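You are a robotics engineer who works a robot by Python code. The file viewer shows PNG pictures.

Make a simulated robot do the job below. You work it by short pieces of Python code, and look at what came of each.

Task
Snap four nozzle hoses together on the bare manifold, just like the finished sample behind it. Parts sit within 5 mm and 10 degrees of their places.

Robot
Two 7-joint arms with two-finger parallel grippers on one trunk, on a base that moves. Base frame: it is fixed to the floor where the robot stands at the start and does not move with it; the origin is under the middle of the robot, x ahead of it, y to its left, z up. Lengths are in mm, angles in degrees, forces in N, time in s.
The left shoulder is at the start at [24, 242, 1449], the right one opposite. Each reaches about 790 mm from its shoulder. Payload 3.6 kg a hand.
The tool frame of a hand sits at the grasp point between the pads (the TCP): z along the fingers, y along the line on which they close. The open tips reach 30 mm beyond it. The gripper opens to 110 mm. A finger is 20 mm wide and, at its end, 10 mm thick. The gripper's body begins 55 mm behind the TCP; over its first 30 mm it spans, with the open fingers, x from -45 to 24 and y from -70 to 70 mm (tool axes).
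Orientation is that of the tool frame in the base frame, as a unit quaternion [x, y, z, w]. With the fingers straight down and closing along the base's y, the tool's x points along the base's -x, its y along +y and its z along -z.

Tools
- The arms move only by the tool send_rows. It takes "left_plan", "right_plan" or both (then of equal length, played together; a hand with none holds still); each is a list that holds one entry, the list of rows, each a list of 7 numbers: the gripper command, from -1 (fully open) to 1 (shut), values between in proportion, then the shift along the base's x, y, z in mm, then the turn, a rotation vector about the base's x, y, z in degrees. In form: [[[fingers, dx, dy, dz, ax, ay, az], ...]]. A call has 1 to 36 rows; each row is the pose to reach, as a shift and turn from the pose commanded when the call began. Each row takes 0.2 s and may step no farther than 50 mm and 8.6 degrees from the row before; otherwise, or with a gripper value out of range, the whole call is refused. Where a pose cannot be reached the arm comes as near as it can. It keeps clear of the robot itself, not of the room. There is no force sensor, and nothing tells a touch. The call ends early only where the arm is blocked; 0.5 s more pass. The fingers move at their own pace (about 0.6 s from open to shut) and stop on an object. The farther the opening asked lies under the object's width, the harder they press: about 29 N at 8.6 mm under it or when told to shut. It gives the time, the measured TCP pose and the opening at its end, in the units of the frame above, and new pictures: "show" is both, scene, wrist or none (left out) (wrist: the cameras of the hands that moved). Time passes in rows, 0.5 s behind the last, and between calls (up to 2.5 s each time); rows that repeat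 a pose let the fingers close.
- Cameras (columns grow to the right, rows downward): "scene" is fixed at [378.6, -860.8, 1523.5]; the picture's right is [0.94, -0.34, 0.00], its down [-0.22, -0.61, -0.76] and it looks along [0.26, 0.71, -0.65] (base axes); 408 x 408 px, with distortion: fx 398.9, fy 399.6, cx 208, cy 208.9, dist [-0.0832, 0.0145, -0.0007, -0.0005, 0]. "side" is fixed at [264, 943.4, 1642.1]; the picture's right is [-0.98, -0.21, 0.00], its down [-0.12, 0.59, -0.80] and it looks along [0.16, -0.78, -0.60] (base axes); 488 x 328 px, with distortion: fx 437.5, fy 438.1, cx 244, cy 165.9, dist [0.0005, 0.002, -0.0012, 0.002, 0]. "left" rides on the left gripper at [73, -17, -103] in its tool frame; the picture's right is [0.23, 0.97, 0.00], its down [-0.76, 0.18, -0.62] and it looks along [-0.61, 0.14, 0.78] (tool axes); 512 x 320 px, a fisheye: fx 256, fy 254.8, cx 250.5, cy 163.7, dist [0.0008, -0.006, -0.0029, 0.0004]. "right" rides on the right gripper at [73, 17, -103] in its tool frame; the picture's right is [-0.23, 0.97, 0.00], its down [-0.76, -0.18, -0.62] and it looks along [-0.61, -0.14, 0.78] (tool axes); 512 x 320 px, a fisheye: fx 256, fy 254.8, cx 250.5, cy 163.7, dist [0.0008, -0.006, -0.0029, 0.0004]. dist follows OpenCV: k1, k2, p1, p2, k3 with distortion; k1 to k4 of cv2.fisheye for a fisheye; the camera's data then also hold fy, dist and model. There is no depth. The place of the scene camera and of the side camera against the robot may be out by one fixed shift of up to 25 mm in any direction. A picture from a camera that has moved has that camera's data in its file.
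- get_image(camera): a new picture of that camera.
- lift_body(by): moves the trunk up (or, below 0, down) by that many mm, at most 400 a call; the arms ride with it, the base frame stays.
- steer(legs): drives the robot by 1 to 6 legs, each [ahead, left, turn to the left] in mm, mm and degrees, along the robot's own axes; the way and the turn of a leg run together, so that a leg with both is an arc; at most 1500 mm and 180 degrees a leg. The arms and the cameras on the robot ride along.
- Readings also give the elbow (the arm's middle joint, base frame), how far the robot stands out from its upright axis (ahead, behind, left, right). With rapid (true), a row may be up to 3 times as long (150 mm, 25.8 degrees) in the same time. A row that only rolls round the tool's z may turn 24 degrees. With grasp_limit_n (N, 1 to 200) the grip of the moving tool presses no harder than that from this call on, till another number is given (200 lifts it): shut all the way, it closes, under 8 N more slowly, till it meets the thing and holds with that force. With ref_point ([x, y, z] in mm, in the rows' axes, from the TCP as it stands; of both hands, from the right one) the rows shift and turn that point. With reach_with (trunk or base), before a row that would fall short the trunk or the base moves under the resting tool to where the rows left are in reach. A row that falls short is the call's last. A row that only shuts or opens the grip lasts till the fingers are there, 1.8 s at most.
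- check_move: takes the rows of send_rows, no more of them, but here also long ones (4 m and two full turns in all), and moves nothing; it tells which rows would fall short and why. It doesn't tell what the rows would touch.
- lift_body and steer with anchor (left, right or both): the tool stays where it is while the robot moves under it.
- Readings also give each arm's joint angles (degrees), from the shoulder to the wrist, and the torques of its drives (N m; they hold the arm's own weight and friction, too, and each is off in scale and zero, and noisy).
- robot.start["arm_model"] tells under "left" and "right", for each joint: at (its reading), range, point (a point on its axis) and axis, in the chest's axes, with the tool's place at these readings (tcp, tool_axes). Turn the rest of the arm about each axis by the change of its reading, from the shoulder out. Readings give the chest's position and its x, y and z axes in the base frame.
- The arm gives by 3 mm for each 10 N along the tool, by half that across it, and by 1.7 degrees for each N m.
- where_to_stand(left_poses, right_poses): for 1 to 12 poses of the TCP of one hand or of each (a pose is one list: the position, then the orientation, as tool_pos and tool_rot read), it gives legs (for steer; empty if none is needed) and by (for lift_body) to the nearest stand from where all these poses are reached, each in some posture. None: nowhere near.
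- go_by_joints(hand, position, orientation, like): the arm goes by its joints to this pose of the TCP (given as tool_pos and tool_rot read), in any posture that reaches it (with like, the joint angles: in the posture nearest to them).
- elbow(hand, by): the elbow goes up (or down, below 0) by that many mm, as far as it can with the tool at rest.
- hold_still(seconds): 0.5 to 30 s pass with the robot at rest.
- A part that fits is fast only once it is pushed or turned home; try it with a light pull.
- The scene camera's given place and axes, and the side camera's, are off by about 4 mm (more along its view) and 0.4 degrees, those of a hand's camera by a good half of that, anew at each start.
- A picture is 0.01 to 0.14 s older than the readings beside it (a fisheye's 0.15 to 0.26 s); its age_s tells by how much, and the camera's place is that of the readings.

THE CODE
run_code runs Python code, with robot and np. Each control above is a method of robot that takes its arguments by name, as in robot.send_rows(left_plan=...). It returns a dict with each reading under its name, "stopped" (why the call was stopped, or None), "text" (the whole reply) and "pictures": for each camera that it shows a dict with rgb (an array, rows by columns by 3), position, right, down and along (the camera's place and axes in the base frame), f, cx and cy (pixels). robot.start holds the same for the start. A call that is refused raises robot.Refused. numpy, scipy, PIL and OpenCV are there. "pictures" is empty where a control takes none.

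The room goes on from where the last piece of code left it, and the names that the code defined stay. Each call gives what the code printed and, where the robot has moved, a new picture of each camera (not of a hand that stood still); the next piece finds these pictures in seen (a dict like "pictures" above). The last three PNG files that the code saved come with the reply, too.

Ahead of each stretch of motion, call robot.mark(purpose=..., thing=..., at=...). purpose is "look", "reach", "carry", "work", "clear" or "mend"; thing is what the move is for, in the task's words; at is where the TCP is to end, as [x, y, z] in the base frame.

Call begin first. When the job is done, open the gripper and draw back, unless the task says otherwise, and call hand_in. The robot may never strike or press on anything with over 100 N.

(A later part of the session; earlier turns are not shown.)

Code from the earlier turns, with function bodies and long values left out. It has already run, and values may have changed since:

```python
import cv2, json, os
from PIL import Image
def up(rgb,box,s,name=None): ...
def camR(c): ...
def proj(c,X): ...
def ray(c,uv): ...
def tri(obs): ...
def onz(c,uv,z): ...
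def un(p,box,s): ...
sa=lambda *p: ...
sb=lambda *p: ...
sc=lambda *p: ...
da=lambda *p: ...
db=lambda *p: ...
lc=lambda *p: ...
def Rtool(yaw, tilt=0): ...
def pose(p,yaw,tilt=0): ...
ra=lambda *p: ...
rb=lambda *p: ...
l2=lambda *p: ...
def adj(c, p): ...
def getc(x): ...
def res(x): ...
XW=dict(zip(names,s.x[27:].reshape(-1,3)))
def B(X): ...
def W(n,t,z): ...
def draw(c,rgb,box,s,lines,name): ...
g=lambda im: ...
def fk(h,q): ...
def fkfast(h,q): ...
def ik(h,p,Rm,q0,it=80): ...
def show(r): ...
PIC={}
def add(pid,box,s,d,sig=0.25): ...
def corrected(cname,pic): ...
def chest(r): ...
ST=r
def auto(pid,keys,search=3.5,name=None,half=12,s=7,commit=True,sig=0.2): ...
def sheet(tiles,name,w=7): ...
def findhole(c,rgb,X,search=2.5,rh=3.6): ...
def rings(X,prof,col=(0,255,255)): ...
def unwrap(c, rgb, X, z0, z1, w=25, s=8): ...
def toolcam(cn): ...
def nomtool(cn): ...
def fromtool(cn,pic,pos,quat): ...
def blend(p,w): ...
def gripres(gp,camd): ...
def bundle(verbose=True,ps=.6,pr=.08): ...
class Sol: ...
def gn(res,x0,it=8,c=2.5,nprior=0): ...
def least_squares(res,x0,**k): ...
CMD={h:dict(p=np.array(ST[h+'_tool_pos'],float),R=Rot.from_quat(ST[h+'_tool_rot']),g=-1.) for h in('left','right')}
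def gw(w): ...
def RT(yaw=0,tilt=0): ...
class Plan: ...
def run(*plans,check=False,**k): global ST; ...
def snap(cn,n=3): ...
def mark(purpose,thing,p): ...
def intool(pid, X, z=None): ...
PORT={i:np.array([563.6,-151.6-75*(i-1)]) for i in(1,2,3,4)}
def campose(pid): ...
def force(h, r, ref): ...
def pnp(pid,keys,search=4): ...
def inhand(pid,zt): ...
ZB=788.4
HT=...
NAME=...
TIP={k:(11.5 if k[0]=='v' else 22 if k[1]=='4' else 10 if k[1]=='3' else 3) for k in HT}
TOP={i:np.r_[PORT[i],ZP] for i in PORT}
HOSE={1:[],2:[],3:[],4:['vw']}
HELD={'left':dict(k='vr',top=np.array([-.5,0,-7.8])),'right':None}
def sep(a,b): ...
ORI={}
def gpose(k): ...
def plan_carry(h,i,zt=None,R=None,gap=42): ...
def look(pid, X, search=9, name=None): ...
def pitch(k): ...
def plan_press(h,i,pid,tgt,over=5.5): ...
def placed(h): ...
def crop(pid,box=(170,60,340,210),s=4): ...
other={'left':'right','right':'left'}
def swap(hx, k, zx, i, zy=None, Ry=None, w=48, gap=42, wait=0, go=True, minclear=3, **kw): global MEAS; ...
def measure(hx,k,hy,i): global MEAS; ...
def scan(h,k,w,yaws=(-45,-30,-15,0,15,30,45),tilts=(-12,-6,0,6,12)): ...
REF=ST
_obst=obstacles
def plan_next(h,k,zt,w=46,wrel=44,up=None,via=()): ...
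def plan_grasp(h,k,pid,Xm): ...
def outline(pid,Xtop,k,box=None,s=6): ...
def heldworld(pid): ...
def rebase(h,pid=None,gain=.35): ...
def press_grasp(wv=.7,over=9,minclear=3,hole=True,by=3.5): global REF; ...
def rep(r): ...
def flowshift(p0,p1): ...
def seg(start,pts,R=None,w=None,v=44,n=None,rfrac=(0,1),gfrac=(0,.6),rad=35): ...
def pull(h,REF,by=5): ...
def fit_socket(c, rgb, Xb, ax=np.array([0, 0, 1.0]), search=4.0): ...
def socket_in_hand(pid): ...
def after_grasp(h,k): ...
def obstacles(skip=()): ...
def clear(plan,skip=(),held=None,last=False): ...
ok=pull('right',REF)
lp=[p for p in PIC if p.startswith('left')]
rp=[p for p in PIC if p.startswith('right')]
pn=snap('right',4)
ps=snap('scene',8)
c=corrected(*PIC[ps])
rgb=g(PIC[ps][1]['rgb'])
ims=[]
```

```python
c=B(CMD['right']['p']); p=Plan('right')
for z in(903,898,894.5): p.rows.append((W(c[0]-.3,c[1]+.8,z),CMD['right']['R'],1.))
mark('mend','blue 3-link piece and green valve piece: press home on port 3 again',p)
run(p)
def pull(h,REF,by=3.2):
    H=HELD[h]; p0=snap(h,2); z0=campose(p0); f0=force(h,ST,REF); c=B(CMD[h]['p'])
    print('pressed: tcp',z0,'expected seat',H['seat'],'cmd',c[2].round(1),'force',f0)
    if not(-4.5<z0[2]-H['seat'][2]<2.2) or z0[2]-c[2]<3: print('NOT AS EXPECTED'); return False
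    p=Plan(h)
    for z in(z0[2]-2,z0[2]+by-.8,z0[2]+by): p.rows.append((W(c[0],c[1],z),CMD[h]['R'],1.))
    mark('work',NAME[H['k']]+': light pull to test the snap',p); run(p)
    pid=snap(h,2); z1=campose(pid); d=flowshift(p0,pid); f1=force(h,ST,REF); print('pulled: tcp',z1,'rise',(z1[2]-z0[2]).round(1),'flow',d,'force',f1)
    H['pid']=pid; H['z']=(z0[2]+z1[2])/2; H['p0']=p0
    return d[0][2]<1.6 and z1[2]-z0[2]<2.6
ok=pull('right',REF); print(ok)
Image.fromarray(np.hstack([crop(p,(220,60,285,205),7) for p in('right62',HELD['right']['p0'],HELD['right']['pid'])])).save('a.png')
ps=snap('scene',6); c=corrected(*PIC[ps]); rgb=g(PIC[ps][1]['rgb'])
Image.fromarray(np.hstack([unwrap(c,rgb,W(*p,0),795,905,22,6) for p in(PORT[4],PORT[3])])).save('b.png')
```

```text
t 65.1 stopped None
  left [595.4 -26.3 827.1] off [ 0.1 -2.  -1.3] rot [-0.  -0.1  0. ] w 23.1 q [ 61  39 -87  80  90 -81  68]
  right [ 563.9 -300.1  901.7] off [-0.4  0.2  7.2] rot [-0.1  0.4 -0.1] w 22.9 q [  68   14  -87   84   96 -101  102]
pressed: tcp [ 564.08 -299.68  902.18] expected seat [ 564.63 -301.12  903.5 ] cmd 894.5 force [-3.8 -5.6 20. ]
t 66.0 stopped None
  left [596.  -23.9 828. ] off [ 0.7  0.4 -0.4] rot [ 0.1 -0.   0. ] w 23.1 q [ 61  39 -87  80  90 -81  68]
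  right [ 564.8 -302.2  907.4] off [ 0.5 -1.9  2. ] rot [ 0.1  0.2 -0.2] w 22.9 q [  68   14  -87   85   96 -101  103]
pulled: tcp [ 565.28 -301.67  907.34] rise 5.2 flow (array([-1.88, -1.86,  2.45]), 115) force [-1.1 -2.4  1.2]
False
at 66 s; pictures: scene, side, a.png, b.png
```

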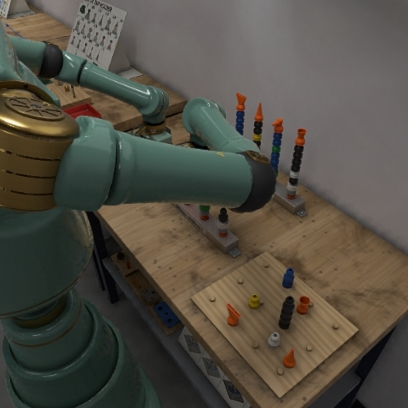

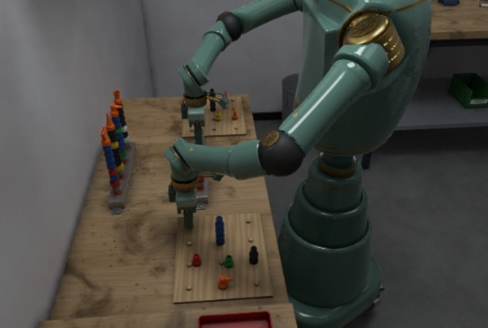

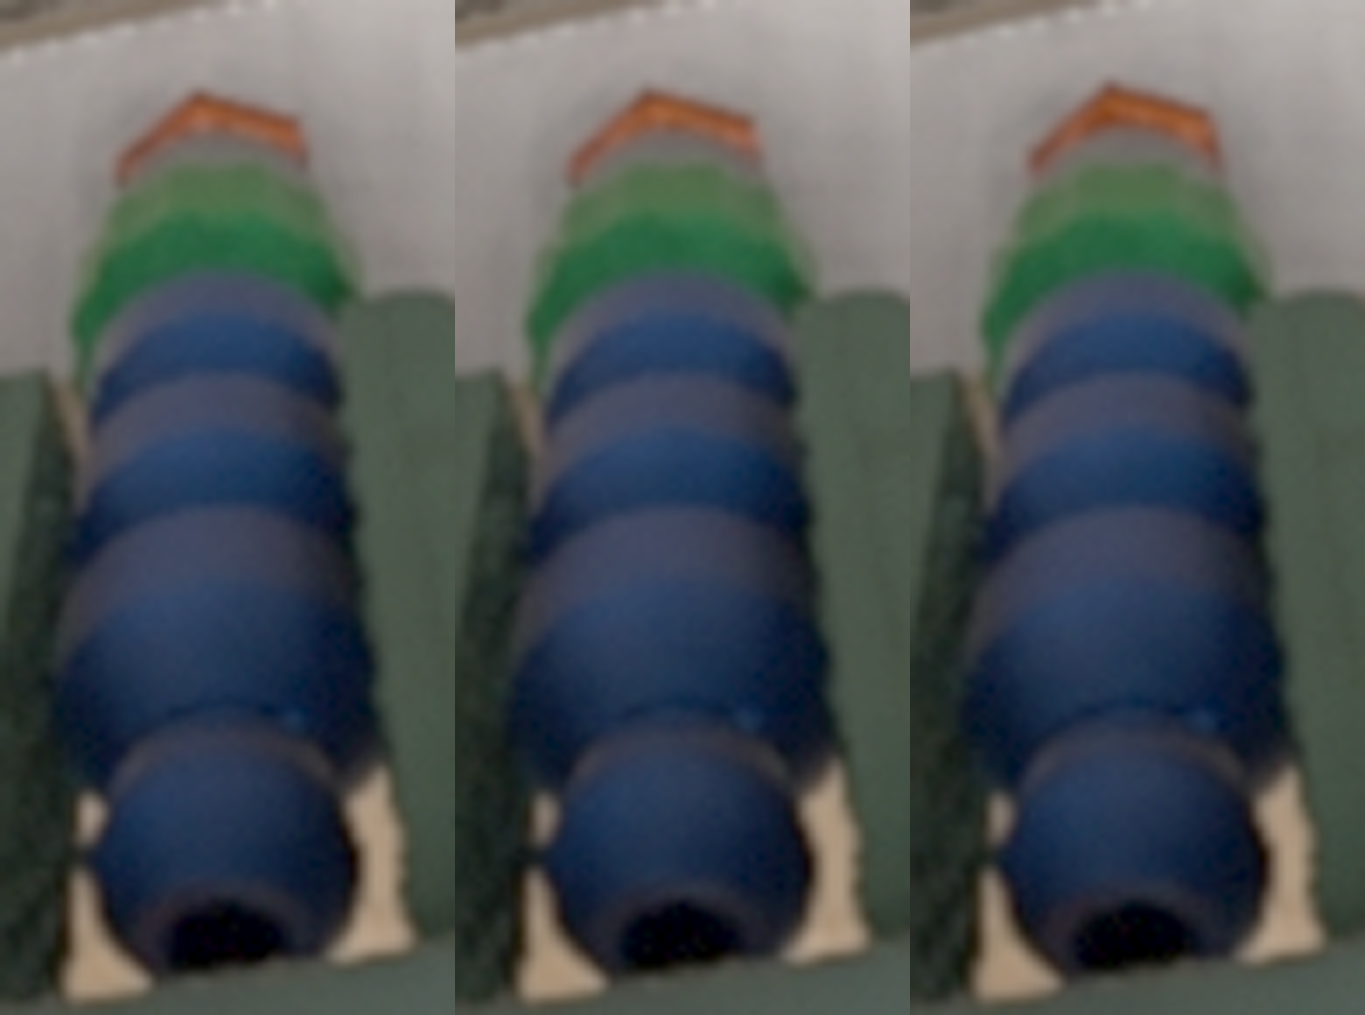

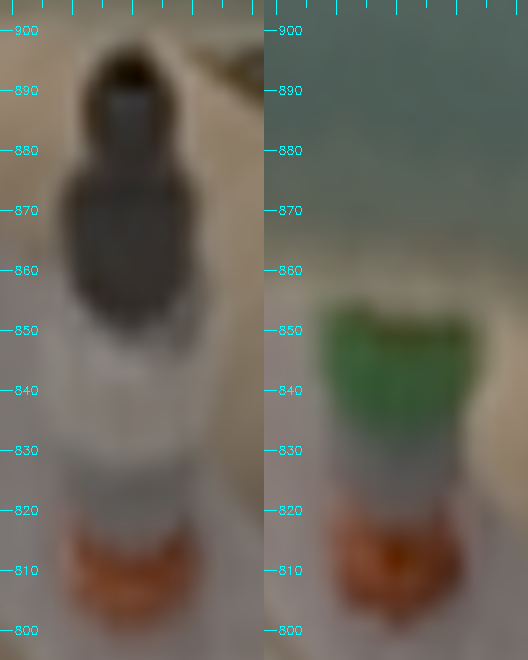

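```python
c=B(CMD['right']['p']); p=Plan('right')
for z in(901,896,892): p.rows.append((W(564.2,-301.0,z),CMD['right']['R'],1.))
p.wait(1)
mark('mend','blue 3-link piece and green valve piece: press home on port 3 again',p)
run(p); p0=snap('right',3); print(campose(p0),force('right',ST,REF),ST['right_joint torques'],REF['right_joint torques'])
def nutshift(pa,pb,box=(234,66,270,82)):
    x0,y0,x1,y1=box; f=lambda p:(lambda im:np.clip((im[...,0]-im[...,2])/(im.sum(2)+1),0,1))(PIC[p][1]['rgb'][y0:y1+8,x0:x1].astype(float))
    out=[]
    for p in(pa,pb):
        m=np.clip(f(p)-.15,0,None); out.append((np.array([(m.sum(0)*np.arange(m.shape[1])).sum(),(m.sum(1)*np.arange(m.shape[0])).sum()])/m.sum(),m.sum()))
    return (out[1][0]-out[0][0]).round(2),round(out[1][1]/out[0][1],2)
print('ref (came up):',nutshift('right62','right63'))
robot.mark(purpose='work',thing='blue 3-link piece: ease off into a light pull',at=[float(x) for x in W(564.2,-301,904)])
for z in(900,902,903):
    p=Plan('right').go((564.2,-301.0,z),n=2 if z==900 else 1); run(p); pid=snap('right',2); f=force('right',ST,REF)
    print('cmd',z,campose(pid),f,nutshift(p0,pid),flowshift(p0,pid))
    if f[2]<-3.5: break
```

```text
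t 66.9 stopped None
  left [595.  -24.4 828.5] off [-0.3 -0.1  0.1] rot [-0.  -0.1  0. ] w 23.1 q [ 61  39 -86  80  90 -81  68]
  right [ 564.4 -301.   902. ] off [ 0.2  0.  10. ] rot [-0.1  0.   0. ] w 22.9 q [  68   14  -87   84   96 -101  102]
[ 564.48 -300.1   902.36] [-1.8 -2.4 21.5] [8.27, 1.25, 2.06, -0.78, -0.29, 0.3, 0.05] [16.28, 0.01, 7.23, 1.46, 0.26, 0.04, 0.03]
ref (came up): (array([ 0.17, -0.94]), np.float64(1.54))
t 67.7 stopped None
  left [596.9 -24.7 827.8] off [ 1.6 -0.4 -0.6] rot [-0.  -0.1  0. ] w 23.1 q [ 61  39 -87  80  90 -81  68]
  right [ 564.3 -300.9  902.3] off [0.1 0.1 2.3] rot [-0.1  0.  -0.1] w 22.9 q [  68   14  -88   84   96 -101  102]
cmd 900 [ 564.43 -300.11  902.66] [-0.5 -2.   3.2] (array([-0.24,  0.01]), np.float64(1.01)) (array([-0.22, -0.39,  0.19]), 119)
t 68.3 stopped None
  left [596.9 -24.7 827.8] off [ 1.6 -0.4 -0.6] rot [-0.1  0.1  0. ] w 23.1 q [ 61  39 -87  80  90 -81  68]
  right [ 564.3 -300.8  902.4] off [0.1 0.2 0.4] rot [-0.2  0.1 -0.1] w 22.9 q [  68   14  -88   84   96 -101  103]
cmd 902 [ 564.7  -300.31  902.74] [-0.5 -1.1  1.8] (array([-0.05,  0.01]), np.float64(0.96)) (array([-0.08, -0.17,  0.39]), 119)
t 68.9 stopped None
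  left [596.9 -24.7 827.8] off [ 1.6 -0.4 -0.6] rot [-0.1  0.1  0. ] w 23.1 q [ 61  39 -87  80  90 -81  68]
  right [ 564.  -299.7  902.8] off [-0.2  1.3 -0.2] rot [-0.2  0.1 -0.2] w 22.9 q [  68   14  -88   85   96 -101  103]
cmd 903 [ 564.23 -300.14  903.14] [ 1.2  0.1 -2. ] (array([-0.12, -0.12]), np.float64(1.01)) (array([-0.18,  0.22,  1.  ]), 119)
at 69 s; pictures: scene, right, side
```

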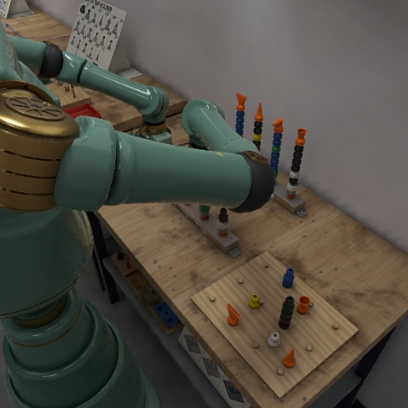

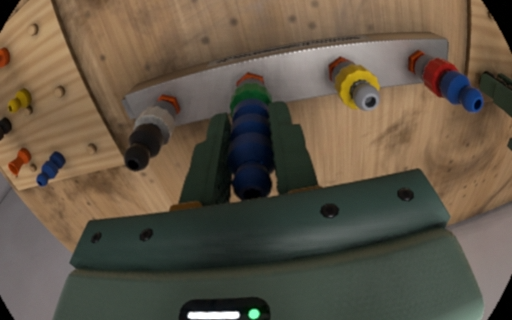

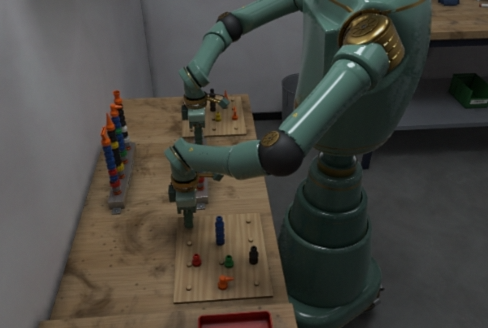

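```python
for z in(904,905):
    p=Plan('right').go((564.2,-301.0,z),n=1); run(p); pid=snap('right',3); f=force('right',ST,REF)
    print('cmd',z,campose(pid),f,nutshift(p0,pid),flowshift(p0,pid),ST['right_joint torques'])
    if f[2]<-4.5: break
```

```text
t 69.5 stopped None
  left [596.9 -24.7 827.8] off [ 1.6 -0.4 -0.6] rot [-0.1  0.1  0. ] w 23.1 q [ 61  39 -87  80  90 -81  68]
  right [ 563.2 -299.9  905.3] off [-1.   1.1  1.3] rot [-0.2  0.  -0.2] w 22.9 q [  68   14  -88   85   96 -101  103]
cmd 904 [ 564.19 -299.43  905.26] [ 0.5 -2.   0.5] (array([-0.12, -0.32]), np.float64(1.17)) (array([-0.46,  0.06,  2.18]), 119) [16.38, -1.39, 6.52, 2.03, 0.17, 0.03, 0.07]
t 69.7 stopped None
  left [596.9 -24.7 827.8] off [ 1.6 -0.4 -0.6] rot [-0.1  0.1  0. ] w 23.1 q [ 61  39 -87  80  90 -81  68]
  right [ 563.2 -299.8  905.3] off [-1.   1.2  0.3] rot [-0.2  0.  -0.2] w 22.9 q [  68   14  -88   85   96 -101  103]
cmd 905 [ 564.11 -299.35  905.21] [ 0.4 -2.5  0.9] (array([-0.65, -0.13]), np.float64(1.12)) (array([-0.87,  1.11,  2.66]), 119) [16.27, -1.65, 6.52, 2.02, 0.25, 0.06, 0.06]
at 70 s; pictures: scene, side
```

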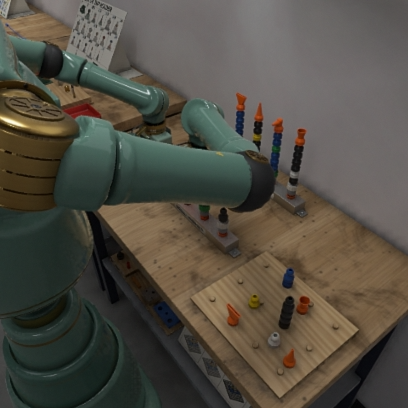

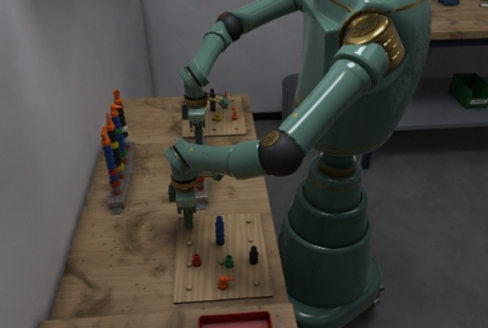

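```python
p=Plan('right')
for z in(912,918,918,912,904,897,892,889.5,889.5): p.rows.append((W(564.2,-301.0,z),CMD['right']['R'],1.))
mark('mend','green valve piece with blue 3-link piece: lift off and push home on port 3 afresh',p)
run(p); p1=snap('right',3); print(campose(p1),force('right',ST,REF),nutshift(p0,p1),flowshift(p0,p1),inhand(p1,-30))
robot.mark(purpose='work',thing='blue 3-link piece: ease off into a light pull',at=[float(x) for x in W(564.2,-301,904)])
for z in(902,904.5):
    p=Plan('right').go((564.2,-301.0,z),n=2).wait(0 if z==902 else 1); run(p); pid=snap('right',3); f=force('right',ST,REF)
    print('cmd',z,campose(pid),f,nutshift(p1,pid),flowshift(p1,pid))
    if f[2]<-4.5: break
```

```text
t 71.7 stopped None
  left [595.1 -24.7 827.8] off [-0.2 -0.4 -0.6] rot [-0.1  0.  -0.1] w 23.1 q [ 61  39 -86  80  90 -81  68]
  right [ 565.  -299.8  902. ] off [ 0.8  1.2 12.5] rot [-0.5  0.1 -0.1] w 22.9 q [  67   13  -86   83   96 -102  102]
[ 565.51 -299.29  902.33] [-5.8 -7.  28.3] (array([-2.19, -0.2 ]), np.float64(0.82)) (array([0.84, 2.27, 0.16]), 119) (array([  0.42,  -0.24, -30.  ]), array([250.7, 193.7]))
t 72.5 stopped None
  left [596.2 -24.9 828.5] off [ 0.9 -0.6  0.1] rot [-0.1  0.   0. ] w 23.1 q [ 61  39 -87  80  90 -81  68]
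  right [ 563.8 -301.6  903.4] off [-0.4 -0.6  1.4] rot [-0.1  0.  -0.2] w 22.9 q [  67   14  -86   84   95 -102  103]
cmd 902 [ 564.27 -300.97  903.06] [ 2.4  0.1 -0.9] (array([ 1.05, -0.52]), np.float64(1.03)) (array([-0.27, -0.32,  0.26]), 134)
t 73.1 stopped None
  left [596.3 -24.6 828.5] off [ 1.  -0.3  0.1] rot [-0.1  0.   0. ] w 23.1 q [ 61  39 -87  80  90 -81  68]
  right [ 563.9 -300.7  906.3] off [-0.3  0.3  1.8] rot [-0.1  0.  -0.2] w 22.9 q [  67   14  -86   85   96 -102  103]
cmd 904.5 [ 564.55 -299.91  906.11] [-0.  -2.7  1.5] (array([ 1.02, -0.76]), np.float64(1.16)) (array([-1.62, -2.24,  2.3 ]), 134)
at 73 s; pictures: scene, side
```

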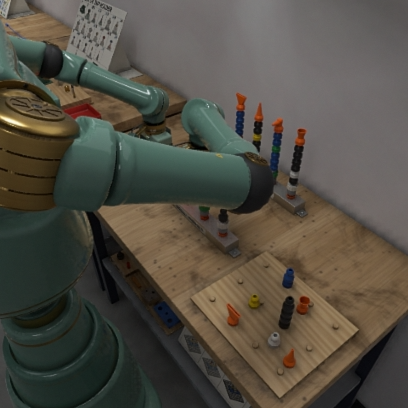

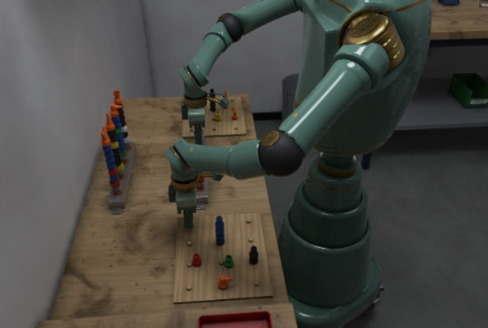

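```python
rp=[p for p in PIC if p.startswith('right')]; print([(p,campose(p).round(1)) for p in rp[-16:]])
def zoomnut(pid,i,s=10):
    cn,pic=PIC[pid]; c=corrected(cn,pic); uv=proj(c,W(*PORT[i],825))[0]; x0,y0=int(round(uv[0]))-22,int(round(uv[1]))-20
    im=up(g(pic['rgb']),(x0,y0,x0+44,y0+44),s).copy(); cv2.putText(im,pid,(2,14),0,.5,(0,255,255)); return im
sheet([zoomnut('right46',4),zoomnut('right58',3),zoomnut('right62',3),zoomnut(HELD['right']['p0'],3),zoomnut(p0,3),zoomnut(p1,3)],'a.png',3)
```

```text
[('right60', array([ 563.2, -301.7,  904.1])), ('right61', array([ 563.2, -301.7,  904.1])), ('right62', array([ 563.2, -301.7,  904.1])), ('right63', array([ 566. , -302.3,  908.2])), ('right65', array([ 566. , -302.3,  908.2])), ('right68', array([ 564.1, -299.7,  902.2])), ('right69', array([ 565.3, -301.7,  907.3])), ('right71', array([ 564.5, -300.1,  902.4])), ('right72', array([ 564.4, -300.1,  902.7])), ('right73', array([ 564.7, -300.3,  902.7])), ('right74', array([ 564.2, -300.1,  903.1])), ('right75', array([ 564.2, -299.4,  905.3])), ('right76', array([ 564.1, -299.4,  905.2])), ('right77', array([ 565.5, -299.3,  902.3])), ('right78', array([ 564.3, -301. ,  903.1])), ('right79', array([ 564.5, -299.9,  906.1]))]
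at 73 s; pictures: a.png
```

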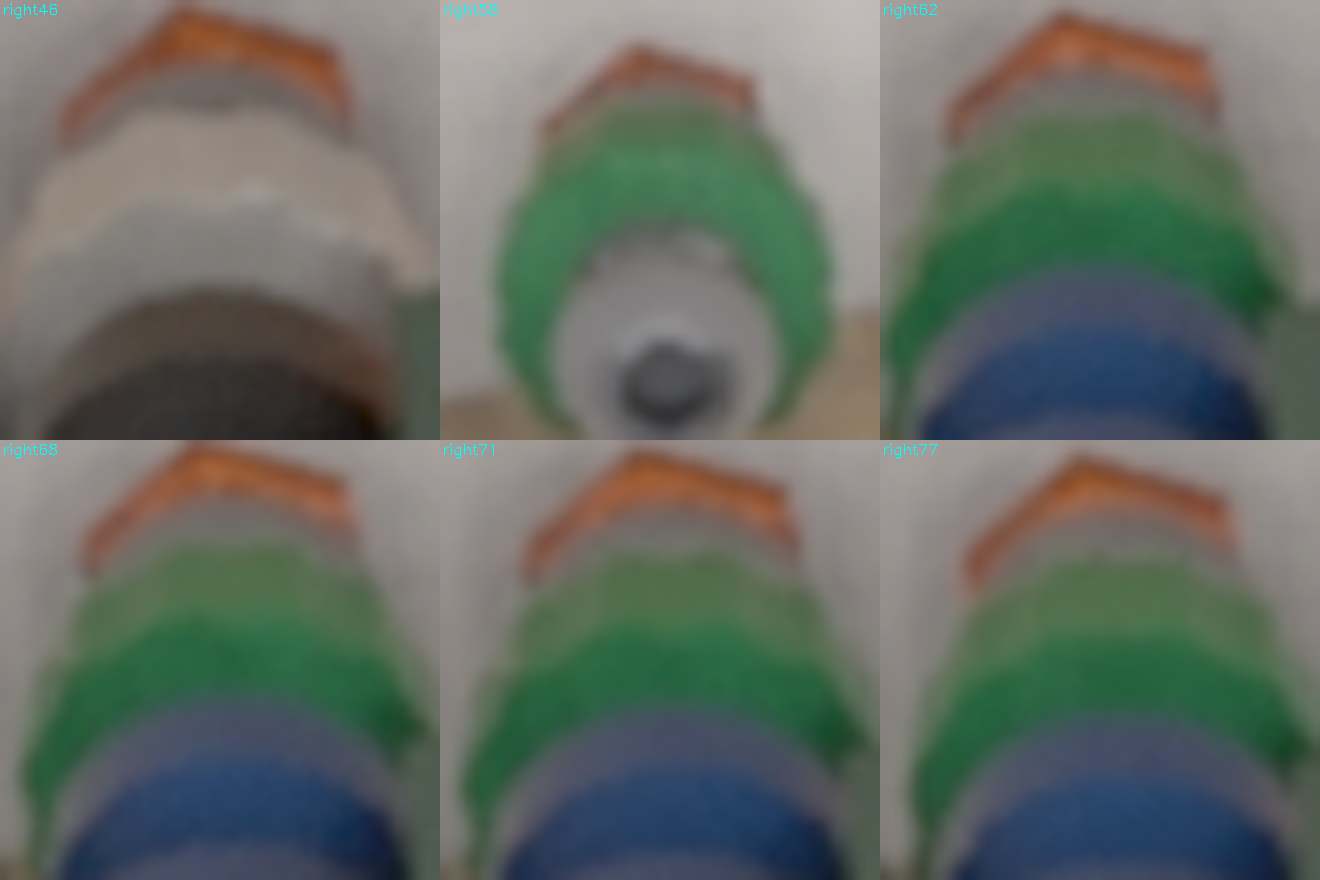

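```python
R=CMD['right']['R']; p=Plan('right')
p.rows=[(W(564.2,-301,900.5),R,1.),(W(564.2,-301,900.5),R,gw(38)),(W(564.2,-301.2,895),R,gw(38)),(W(564.2,-301.2,885),R,gw(38)),(W(564.2,-301.2,880),R,gw(38)),(W(564.2,-301.2,880),R,gw(38))]
mark('mend','green valve piece: grip its collar to push it home',p)
run(p); pid=snap('right',3); print(campose(pid),force('right',ST,REF),pnp(pid,['h1','h2','h4'],6))
up(g(PIC[pid][1]['rgb']),(170,60,340,210),6,'a.png');
```

```text
t 74.6 stopped None
  left [596.4 -24.6 828.5] off [ 1.1 -0.3  0.1] rot [-0.1  0.   0. ] w 23.1 q [ 61  39 -87  80  90 -81  68]
  right [ 564.6 -301.3  880. ] off [ 0.4 -0.1  0. ] rot [-0.2  0.  -0.2] w 38.1 q [ 65  13 -87  81  92 -99 100]
[ 565.66 -300.77  880.01] [ 2.3 -0.5 -0.6] (array([ 565.2 , -300.33,  883.64]), 3)
at 75 s; pictures: scene, right, side, a.png
```

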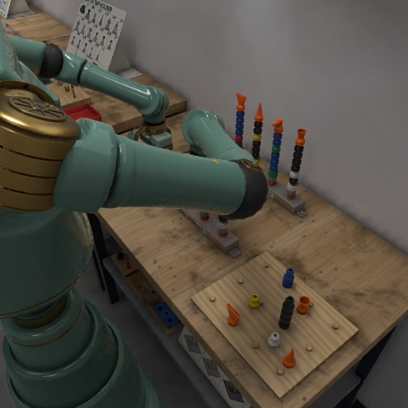

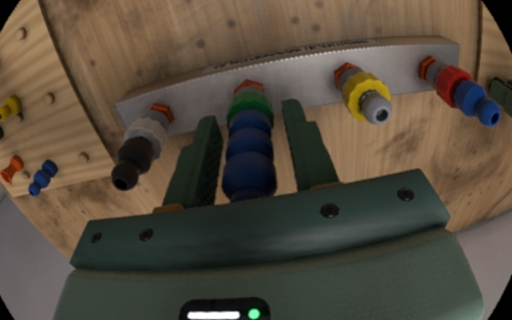

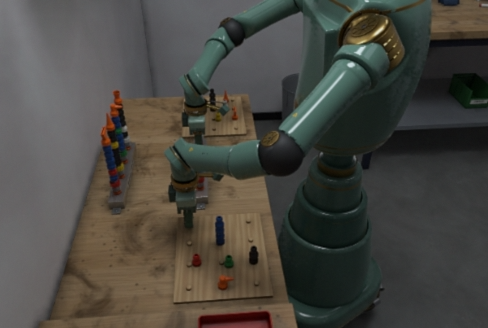

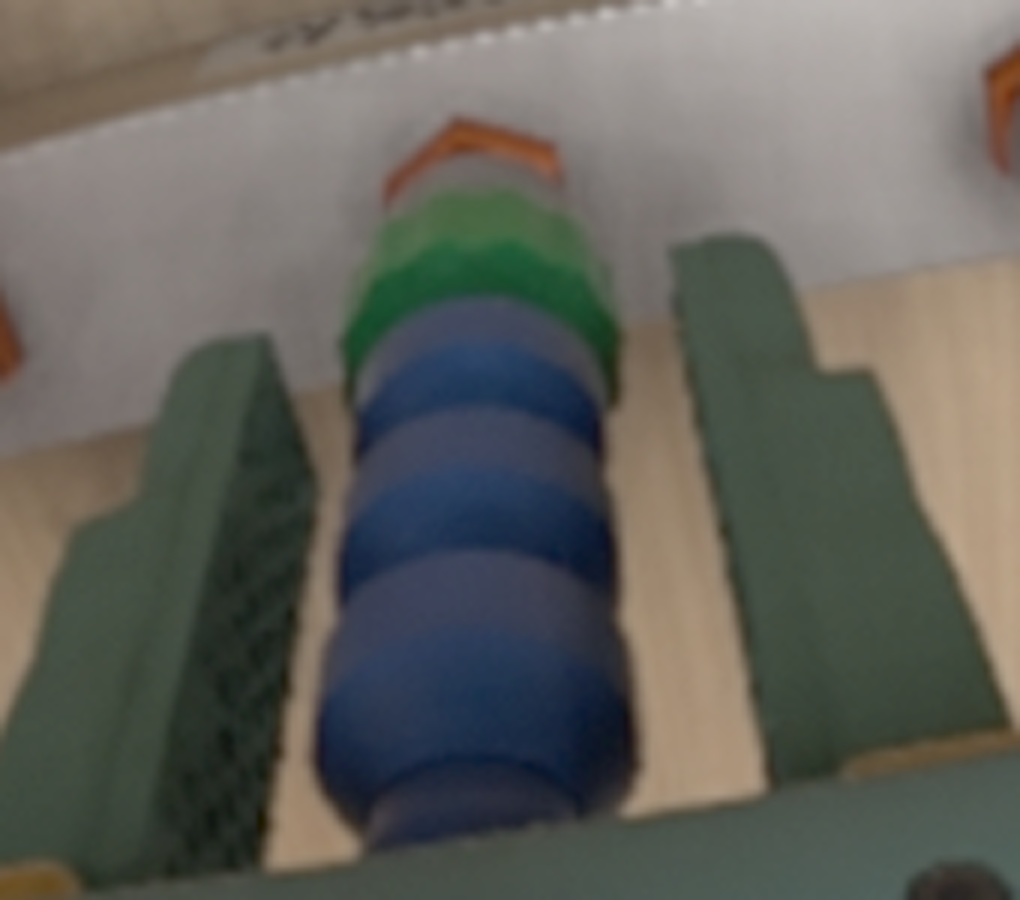

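```python
p=Plan('right').grip(0,1); run(p); pid=snap('right',3); print(campose(pid),force('right',ST,REF),pnp(pid,['h1','h2','h4'],8))
up(g(PIC[pid][1]['rgb']),(170,60,340,210),6,'a.png');
```

```text
t 75.2 stopped None
  left [596.1 -25.  828.5] off [ 0.9 -0.7  0.1] rot [-0.  -0.1  0. ] w 23.1 q [ 61  39 -87  80  90 -81  68]
  right [ 565.5 -300.9  882.2] off [1.3 0.3 2.2] rot [-0.1  0.  -0.2] w 27.3 q [ 65  13 -87  82  92 -99 100]
[ 565.6  -300.91  881.76] [ 2.4 -3.6  1.6] (array([ 565.44, -301.  ,  880.15]), 3)
at 75 s; pictures: scene, right, side, a.png
```

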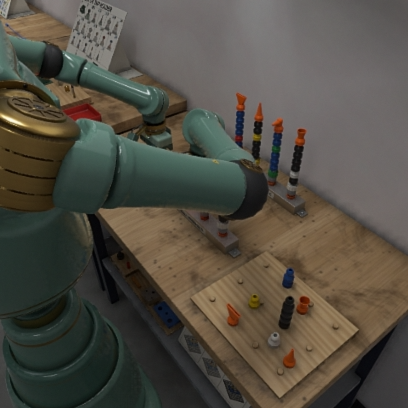

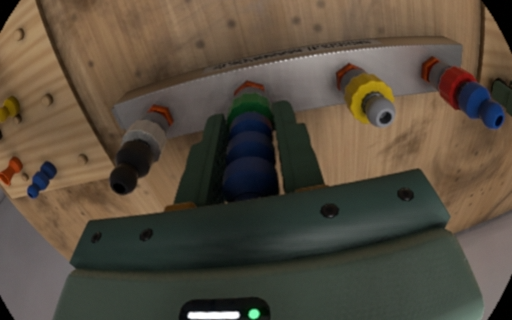

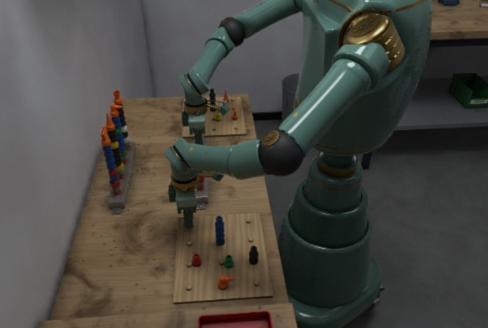

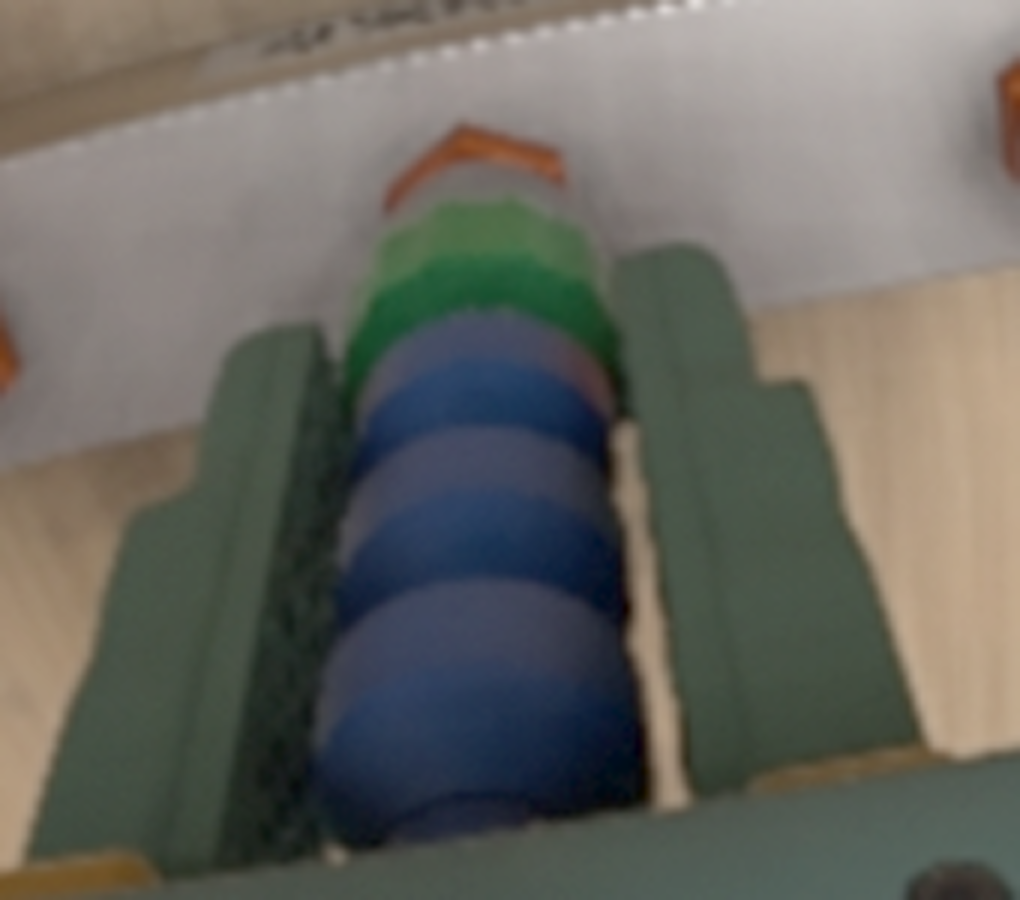

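```python
R=CMD['right']['R']; p=Plan('right'); REF=ST
p.rows=[(W(563.8,-301.2,z),R,1.) for z in(875,871)]
mark('mend','green valve piece: push home on port 3',p)
run(p); p1=snap('right',3); z0=campose(p1); print(z0,force('right',ST,REF))
robot.mark(purpose='work',thing='green valve piece: ease off into a light pull',at=[float(x) for x in W(563.8,-301.2,882)])
for dz in(-.5,1.5,2.7):
    p=Plan('right').go((563.8,-301.2,z0[2]+dz),n=2 if dz<0 else 1); run(p); pid=snap('right',3); f=force('right',ST,REF)
    print('cmd',z0[2]+dz,campose(pid),f,nutshift(p1,pid,(230,74,270,90)),flowshift(p1,pid))
    if f[2]<-5.5: break
```

```text
t 75.8 stopped None
  left [596.7 -24.9 828.5] off [ 1.4 -0.6  0.1] rot [-0.  -0.1  0. ] w 23.1 q [ 61  39 -86  80  90 -81  68]
  right [ 565.4 -300.9  882. ] off [ 1.6  0.3 11. ] rot [-0.1 -0.1 -0.2] w 27.3 q [ 65  13 -87  81  92 -99 100]
[ 565.5  -300.55  881.83] [-1.5 -0.8 19.2]
t 76.4 stopped None
  left [597.  -24.6 828.4] off [ 1.7 -0.3  0. ] rot [-0.1  0.1 -0.1] w 23.1 q [ 61  39 -87  80  90 -81  68]
  right [ 563.9 -301.3  882.2] off [ 0.1 -0.1  0.9] rot [-0.1 -0.1 -0.1] w 27.3 q [ 65  14 -87  82  92 -99 100]
cmd 881.3310854889594 [ 564.83 -300.84  881.78] [ 3.3  5.1 -8.1] (array([-0.34,  0.11]), np.float64(1.05)) (array([ 0.04, -0.4 , -0.67]), 126)
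at 76 s; pictures: scene, side
```

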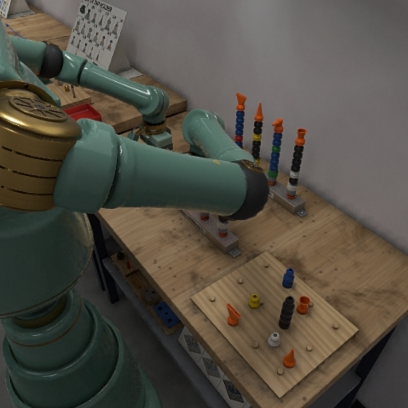

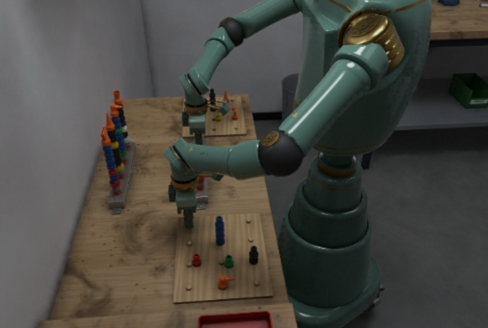

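```python
p=Plan('right').go((563.8,-301.2,882.3),n=1).wait(1); run(p); pid=snap('right',3); f=force('right',ST,REF)
print(campose(pid),f,nutshift(p1,pid,(230,74,270,90)),flowshift(p1,pid),ST['right_joint torques'],REF['right_joint torques'])
ps=snap('scene',6); c=corrected(*PIC[ps]); rgb=g(PIC[ps][1]['rgb'])
Image.fromarray(np.hstack([unwrap(c,rgb,W(*p,0),795,905,22,6) for p in(PORT[4],PORT[3])])).save('b.png')
```

```text
t 76.9 stopped None
  left [596.4 -25.7 828.1] off [ 1.2 -1.4 -0.3] rot [ 0.   0.2 -0.1] w 23.1 q [ 61  39 -87  80  90 -81  68]
  right [ 563.9 -301.4  882.3] off [ 0.1 -0.2  0. ] rot [-0.   0.  -0.1] w 27.3 q [ 65  14 -87  82  92 -99 100]
[ 564.72 -300.82  881.8 ] [ 1.8  3.1 -6. ] (array([-0.2 ,  0.15]), np.float64(1.04)) (array([-0.02, -0.84, -0.65]), 126) [16.41, -1.7, 7.39, 3.07, 0.82, -0.15, -0.02] [15.17, -2.46, 5.92, 2.77, 0.52, 0.51, 0.09]
at 77 s; pictures: scene, side, b.png
```

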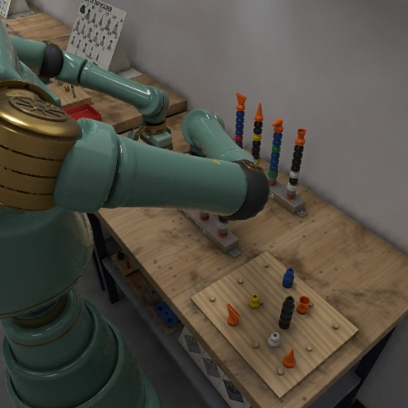

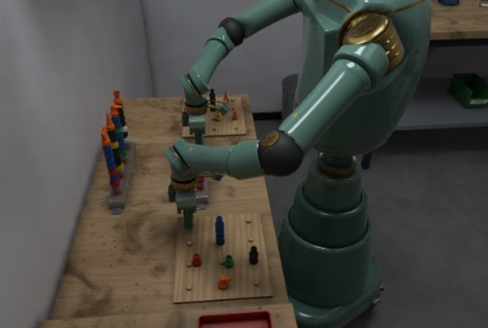

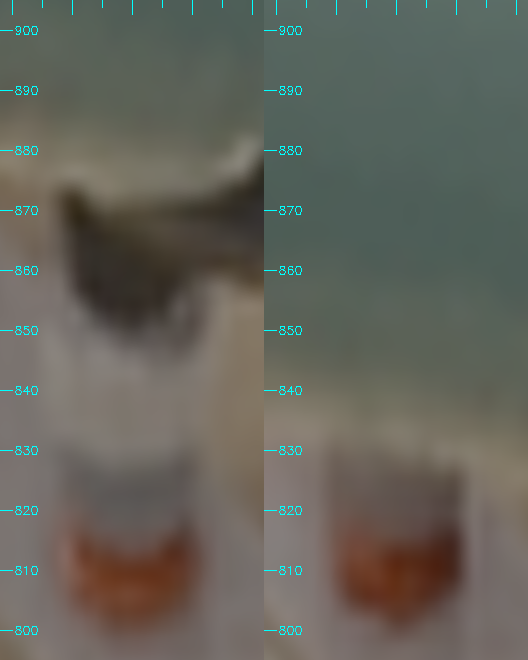

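```python
p=Plan('right').go((563.8,-301.2,883.6),n=1).wait(1); run(p); pid=snap('right',3); f=force('right',ST,REF)
print(campose(pid),f,nutshift(p1,pid,(230,74,270,90)),flowshift(p1,pid),ST['right_joint torques'],REF['right_joint torques'])
```

```text
t 77.4 stopped None
  left [596.4 -25.7 828.1] off [ 1.2 -1.4 -0.3] rot [ 0.   0.2 -0.1] w 23.1 q [ 61  39 -87  80  90 -81  68]
  right [ 564.  -301.4  882.3] off [ 0.2 -0.2 -1.3] rot [-0.1  0.  -0.2] w 27.3 q [ 65  13 -87  82  92 -99 100]
[ 564.99 -301.03  881.61] [ 1.1  2.5 -9.6] (array([-0.33,  0.24]), np.float64(1.02)) (array([-0.04, -0.76, -0.6 ]), 126) [18.38, -2.34, 8.21, 3.56, 0.67, -0.04, 0.02] [15.17, -2.46, 5.92, 2.77, 0.52, 0.51, 0.09]
at 77 s; pictures: scene, side
```

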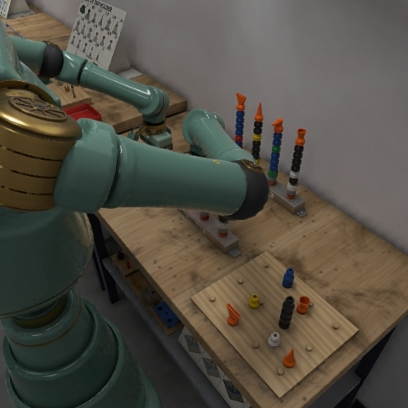

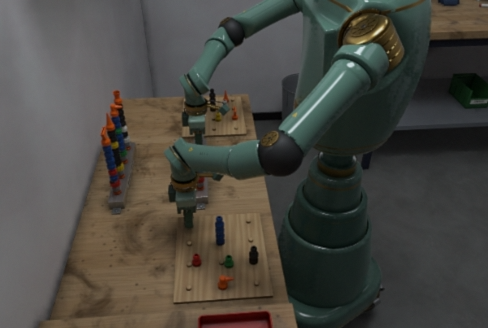

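```python
HOSE[3].append('b3'); TOP[3][2]=932.4; HELD['right']=None
CMD['right']['p']=CMD['right']['p']+W(0,0,1.0)
XW['cone']=W(460.9,-708.5,838.4)
scan('right','mw',38,yaws=(30,35,40,45,50,60),tilts=(6,9,12,15))
print(B(XW['mw']),B(XW['k4']),HELD['left'])
pn=snap('left'); print(socket_in_hand(pn),campose(pn))
```

```text
mw tilt 6 30:4.0(f-,cone) 35:1.9(tip+,peg) 40:0.9(tip+,peg) 45:0.1(tip+,peg) 50:0.2(tip+,peg) 60:0.7(body,k4)
mw tilt 9 30:2.7(f-,cone) 35:2.2(tip+,peg) 40:1.0(tip+,peg) 45:0.1(tip+,peg) 50:0.2(tip+,peg) 60:1.0(tip+,peg)
mw tilt 12 30:1.5(f-,cone) 35:2.5(tip+,peg) 40:1.0(tip+,peg) 45:0.1(tip+,peg) 50:0.2(tip+,peg) 60:1.0(tip+,peg)
mw tilt 15 30:0.2(f-,cone) 35:2.7(f-,cone) 40:1.0(tip+,peg) 45:0.1(tip+,peg) 50:0.2(tip+,peg) 60:1.0(tip+,peg)
[ 466.02 -660.6   819.28] [ 512.71 -642.9   879.28] {'k': 'k3', 'top': array([ -1.01,  -0.14, -32.34])}
(array([-0.2 , -0.35, 39.66]), np.float64(0.08507349750675391)) [596.8  -25.38 827.56]
at 77 s; pictures: none, as the robot has not moved
```

```python
_obst0=_obst
def _obst(skip=()):
    o=[]
    for e in _obst0(skip):
        if e[0]=='cone': e=e[:4]+(float(np.interp(e[3]-ZB,[0,12,18,50],[11.5,11.5,7.5,1.5])),)
        o.append(e)
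    return o
scan('right','mw',38,yaws=(0,10,15,20,25,30),tilts=(7,10,13))
Image.fromarray(np.hstack([unwrap(corrected(*PIC[p]),g(PIC[p][1]['rgb']),XW[k],770,850,25,8) for p,k in(('right41','cone'),('right39','flare'),('right35','flare'))])).save('a.png')
```

```text
mw tilt 7 0:4.1(body,k4) 10:5.2(f-,cone) 15:4.9(f-,cone) 20:5.8(f-,cone) 25:6.7(tip+,peg) 30:4.2(tip+,peg)
mw tilt 10 0:6.5(tip-,cone) 10:5.2(f-,cone) 15:4.6(f-,cone) 20:5.1(f-,cone) 25:6.7(f-,cone) 30:4.5(tip+,peg)
mw tilt 13 0:6.5(tip-,cone) 10:5.2(f-,cone) 15:4.2(f-,cone) 20:4.5(f-,cone) 25:6.0(f-,cone) 30:4.8(tip+,peg)
at 77 s; pictures: a.png
```

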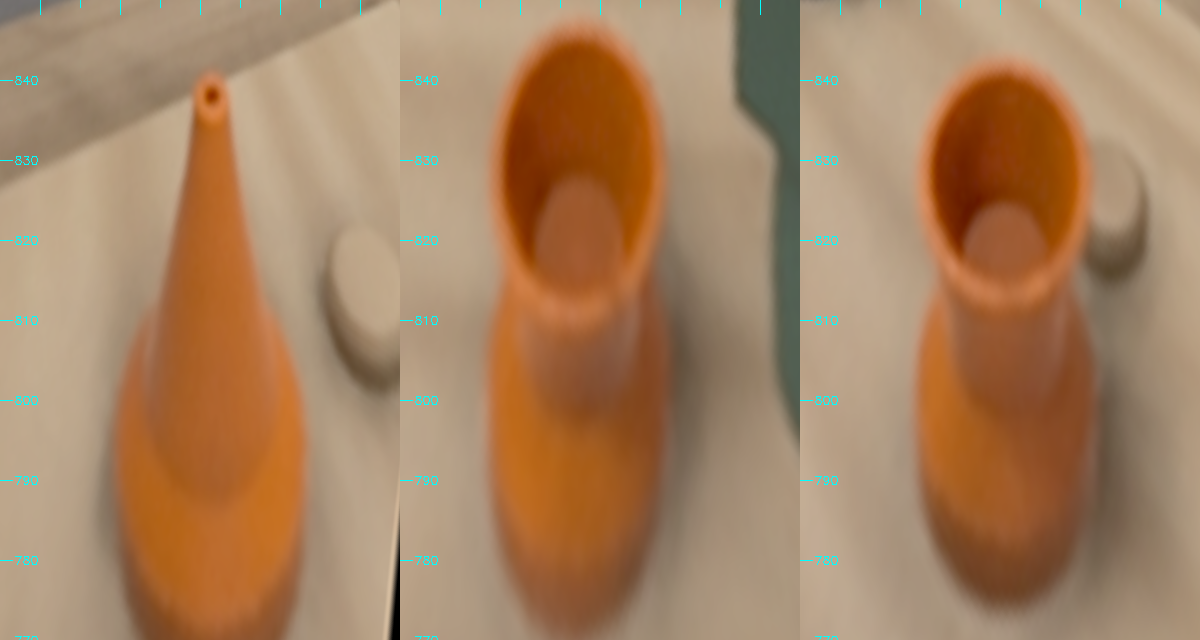

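```python
ORI['mw']=(0,10)
def plan_next(h,k,zt,w=46,wrel=44,up=None,via=(),rad=40):
    p=Plan(h); c=B(CMD[h]['p']); gp,R=gpose(k); up=HT[k]-TIP[k]+12 if up is None else up
    if CMD[h]['g']>gw(wrel)+.01: p.grip(wrel,1)
    zt=max(zt,gp[2]+up)
    pts=[(c[0],c[1],max(zt,c[2]+1))]+list(via)+[(gp[0],gp[1],zt)]+([(gp[0],gp[1],gp[2]+up)] if zt>gp[2]+up+.5 else [])
    return p.go(*pts,R=R,w=w,rad=rad,rfrac=(.25,.85),gfrac=(.3,.7))
def swap(hx,k,zx,i,zy=None,Ry=None,w=48,gap=42,wait=None,go=True,minclear=3,minsep=215,**kw):
    hy=other[hx]; px=plan_next(hx,k,zx,w=w,**kw); py=plan_carry(hy,i,zy,Ry,gap)
    while sep(px,py)<minsep and len(py.rows)<34: py.rows=[py.start]+py.rows
    n=max(len(px.rows),len(py.rows))+1; px.wait(n-len(px.rows))
    cx,cy,sp=clear(px),clear(py,held=HELD[hy]),sep(px,py); print('clear',cx,cy,'sep',sp,'rows',len(px.rows),len(py.rows))
    assert cx[0]>minclear and cy[0]>minclear and sp>195
    t=robot.check_move(**{p.h+'_plan':p.arr(n) for p in(px,py)})['text']; assert 'every row is in reach' in t,t
    if not go: return
    mark('carry',f"{NAME[HELD[hy]['k']]} to hose {i} (other hand lets go and reaches for the {NAME[k]})",py)
    run(px,py); measure(hx,k,hy,i)
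swap('right','mw',985,2,965,w=38,via=[(500,-560,960)],rad=35)
```

```text
clear (5.2, 'tip+', 'hose3', 5) (32.9, 'part', 'hose1', 8) sep 248 rows 20 12
t 82.5 stopped None
  left [ 562.2 -226.4  953.2] off [-1.2  0.1 -0.9] rot [0. 0. 0.] w 23.1 q [  77   19  -92   92  104 -101  106]
  right [ 460.6 -660.5  864.1] off [-1.6  0.1  0.3] rot [ 0.2  0.2 -0.3] w 37.9 q [ 47  78 -83 115  70 -62  66]
mw (array([ 465.13, -660.85,  820.4 ]), np.float64(0.48), np.False_) tcp [ 461.07 -660.11  864.91] model [ 466.02 -660.6   820.4 ]
hose 2 (array([ 564.05, -226.6 ,  872.4 ]), np.float64(0.61), np.False_) tcp [ 563.7  -226.23  953.9 ] model [ 564.4 -226.6  872.4] held [ -1.01  -0.14 -32.34] (array([  3.39,   2.92, -32.34]), array([254.3, 192.7]))
at 82 s; pictures: scene, right, left, side, a.png
```

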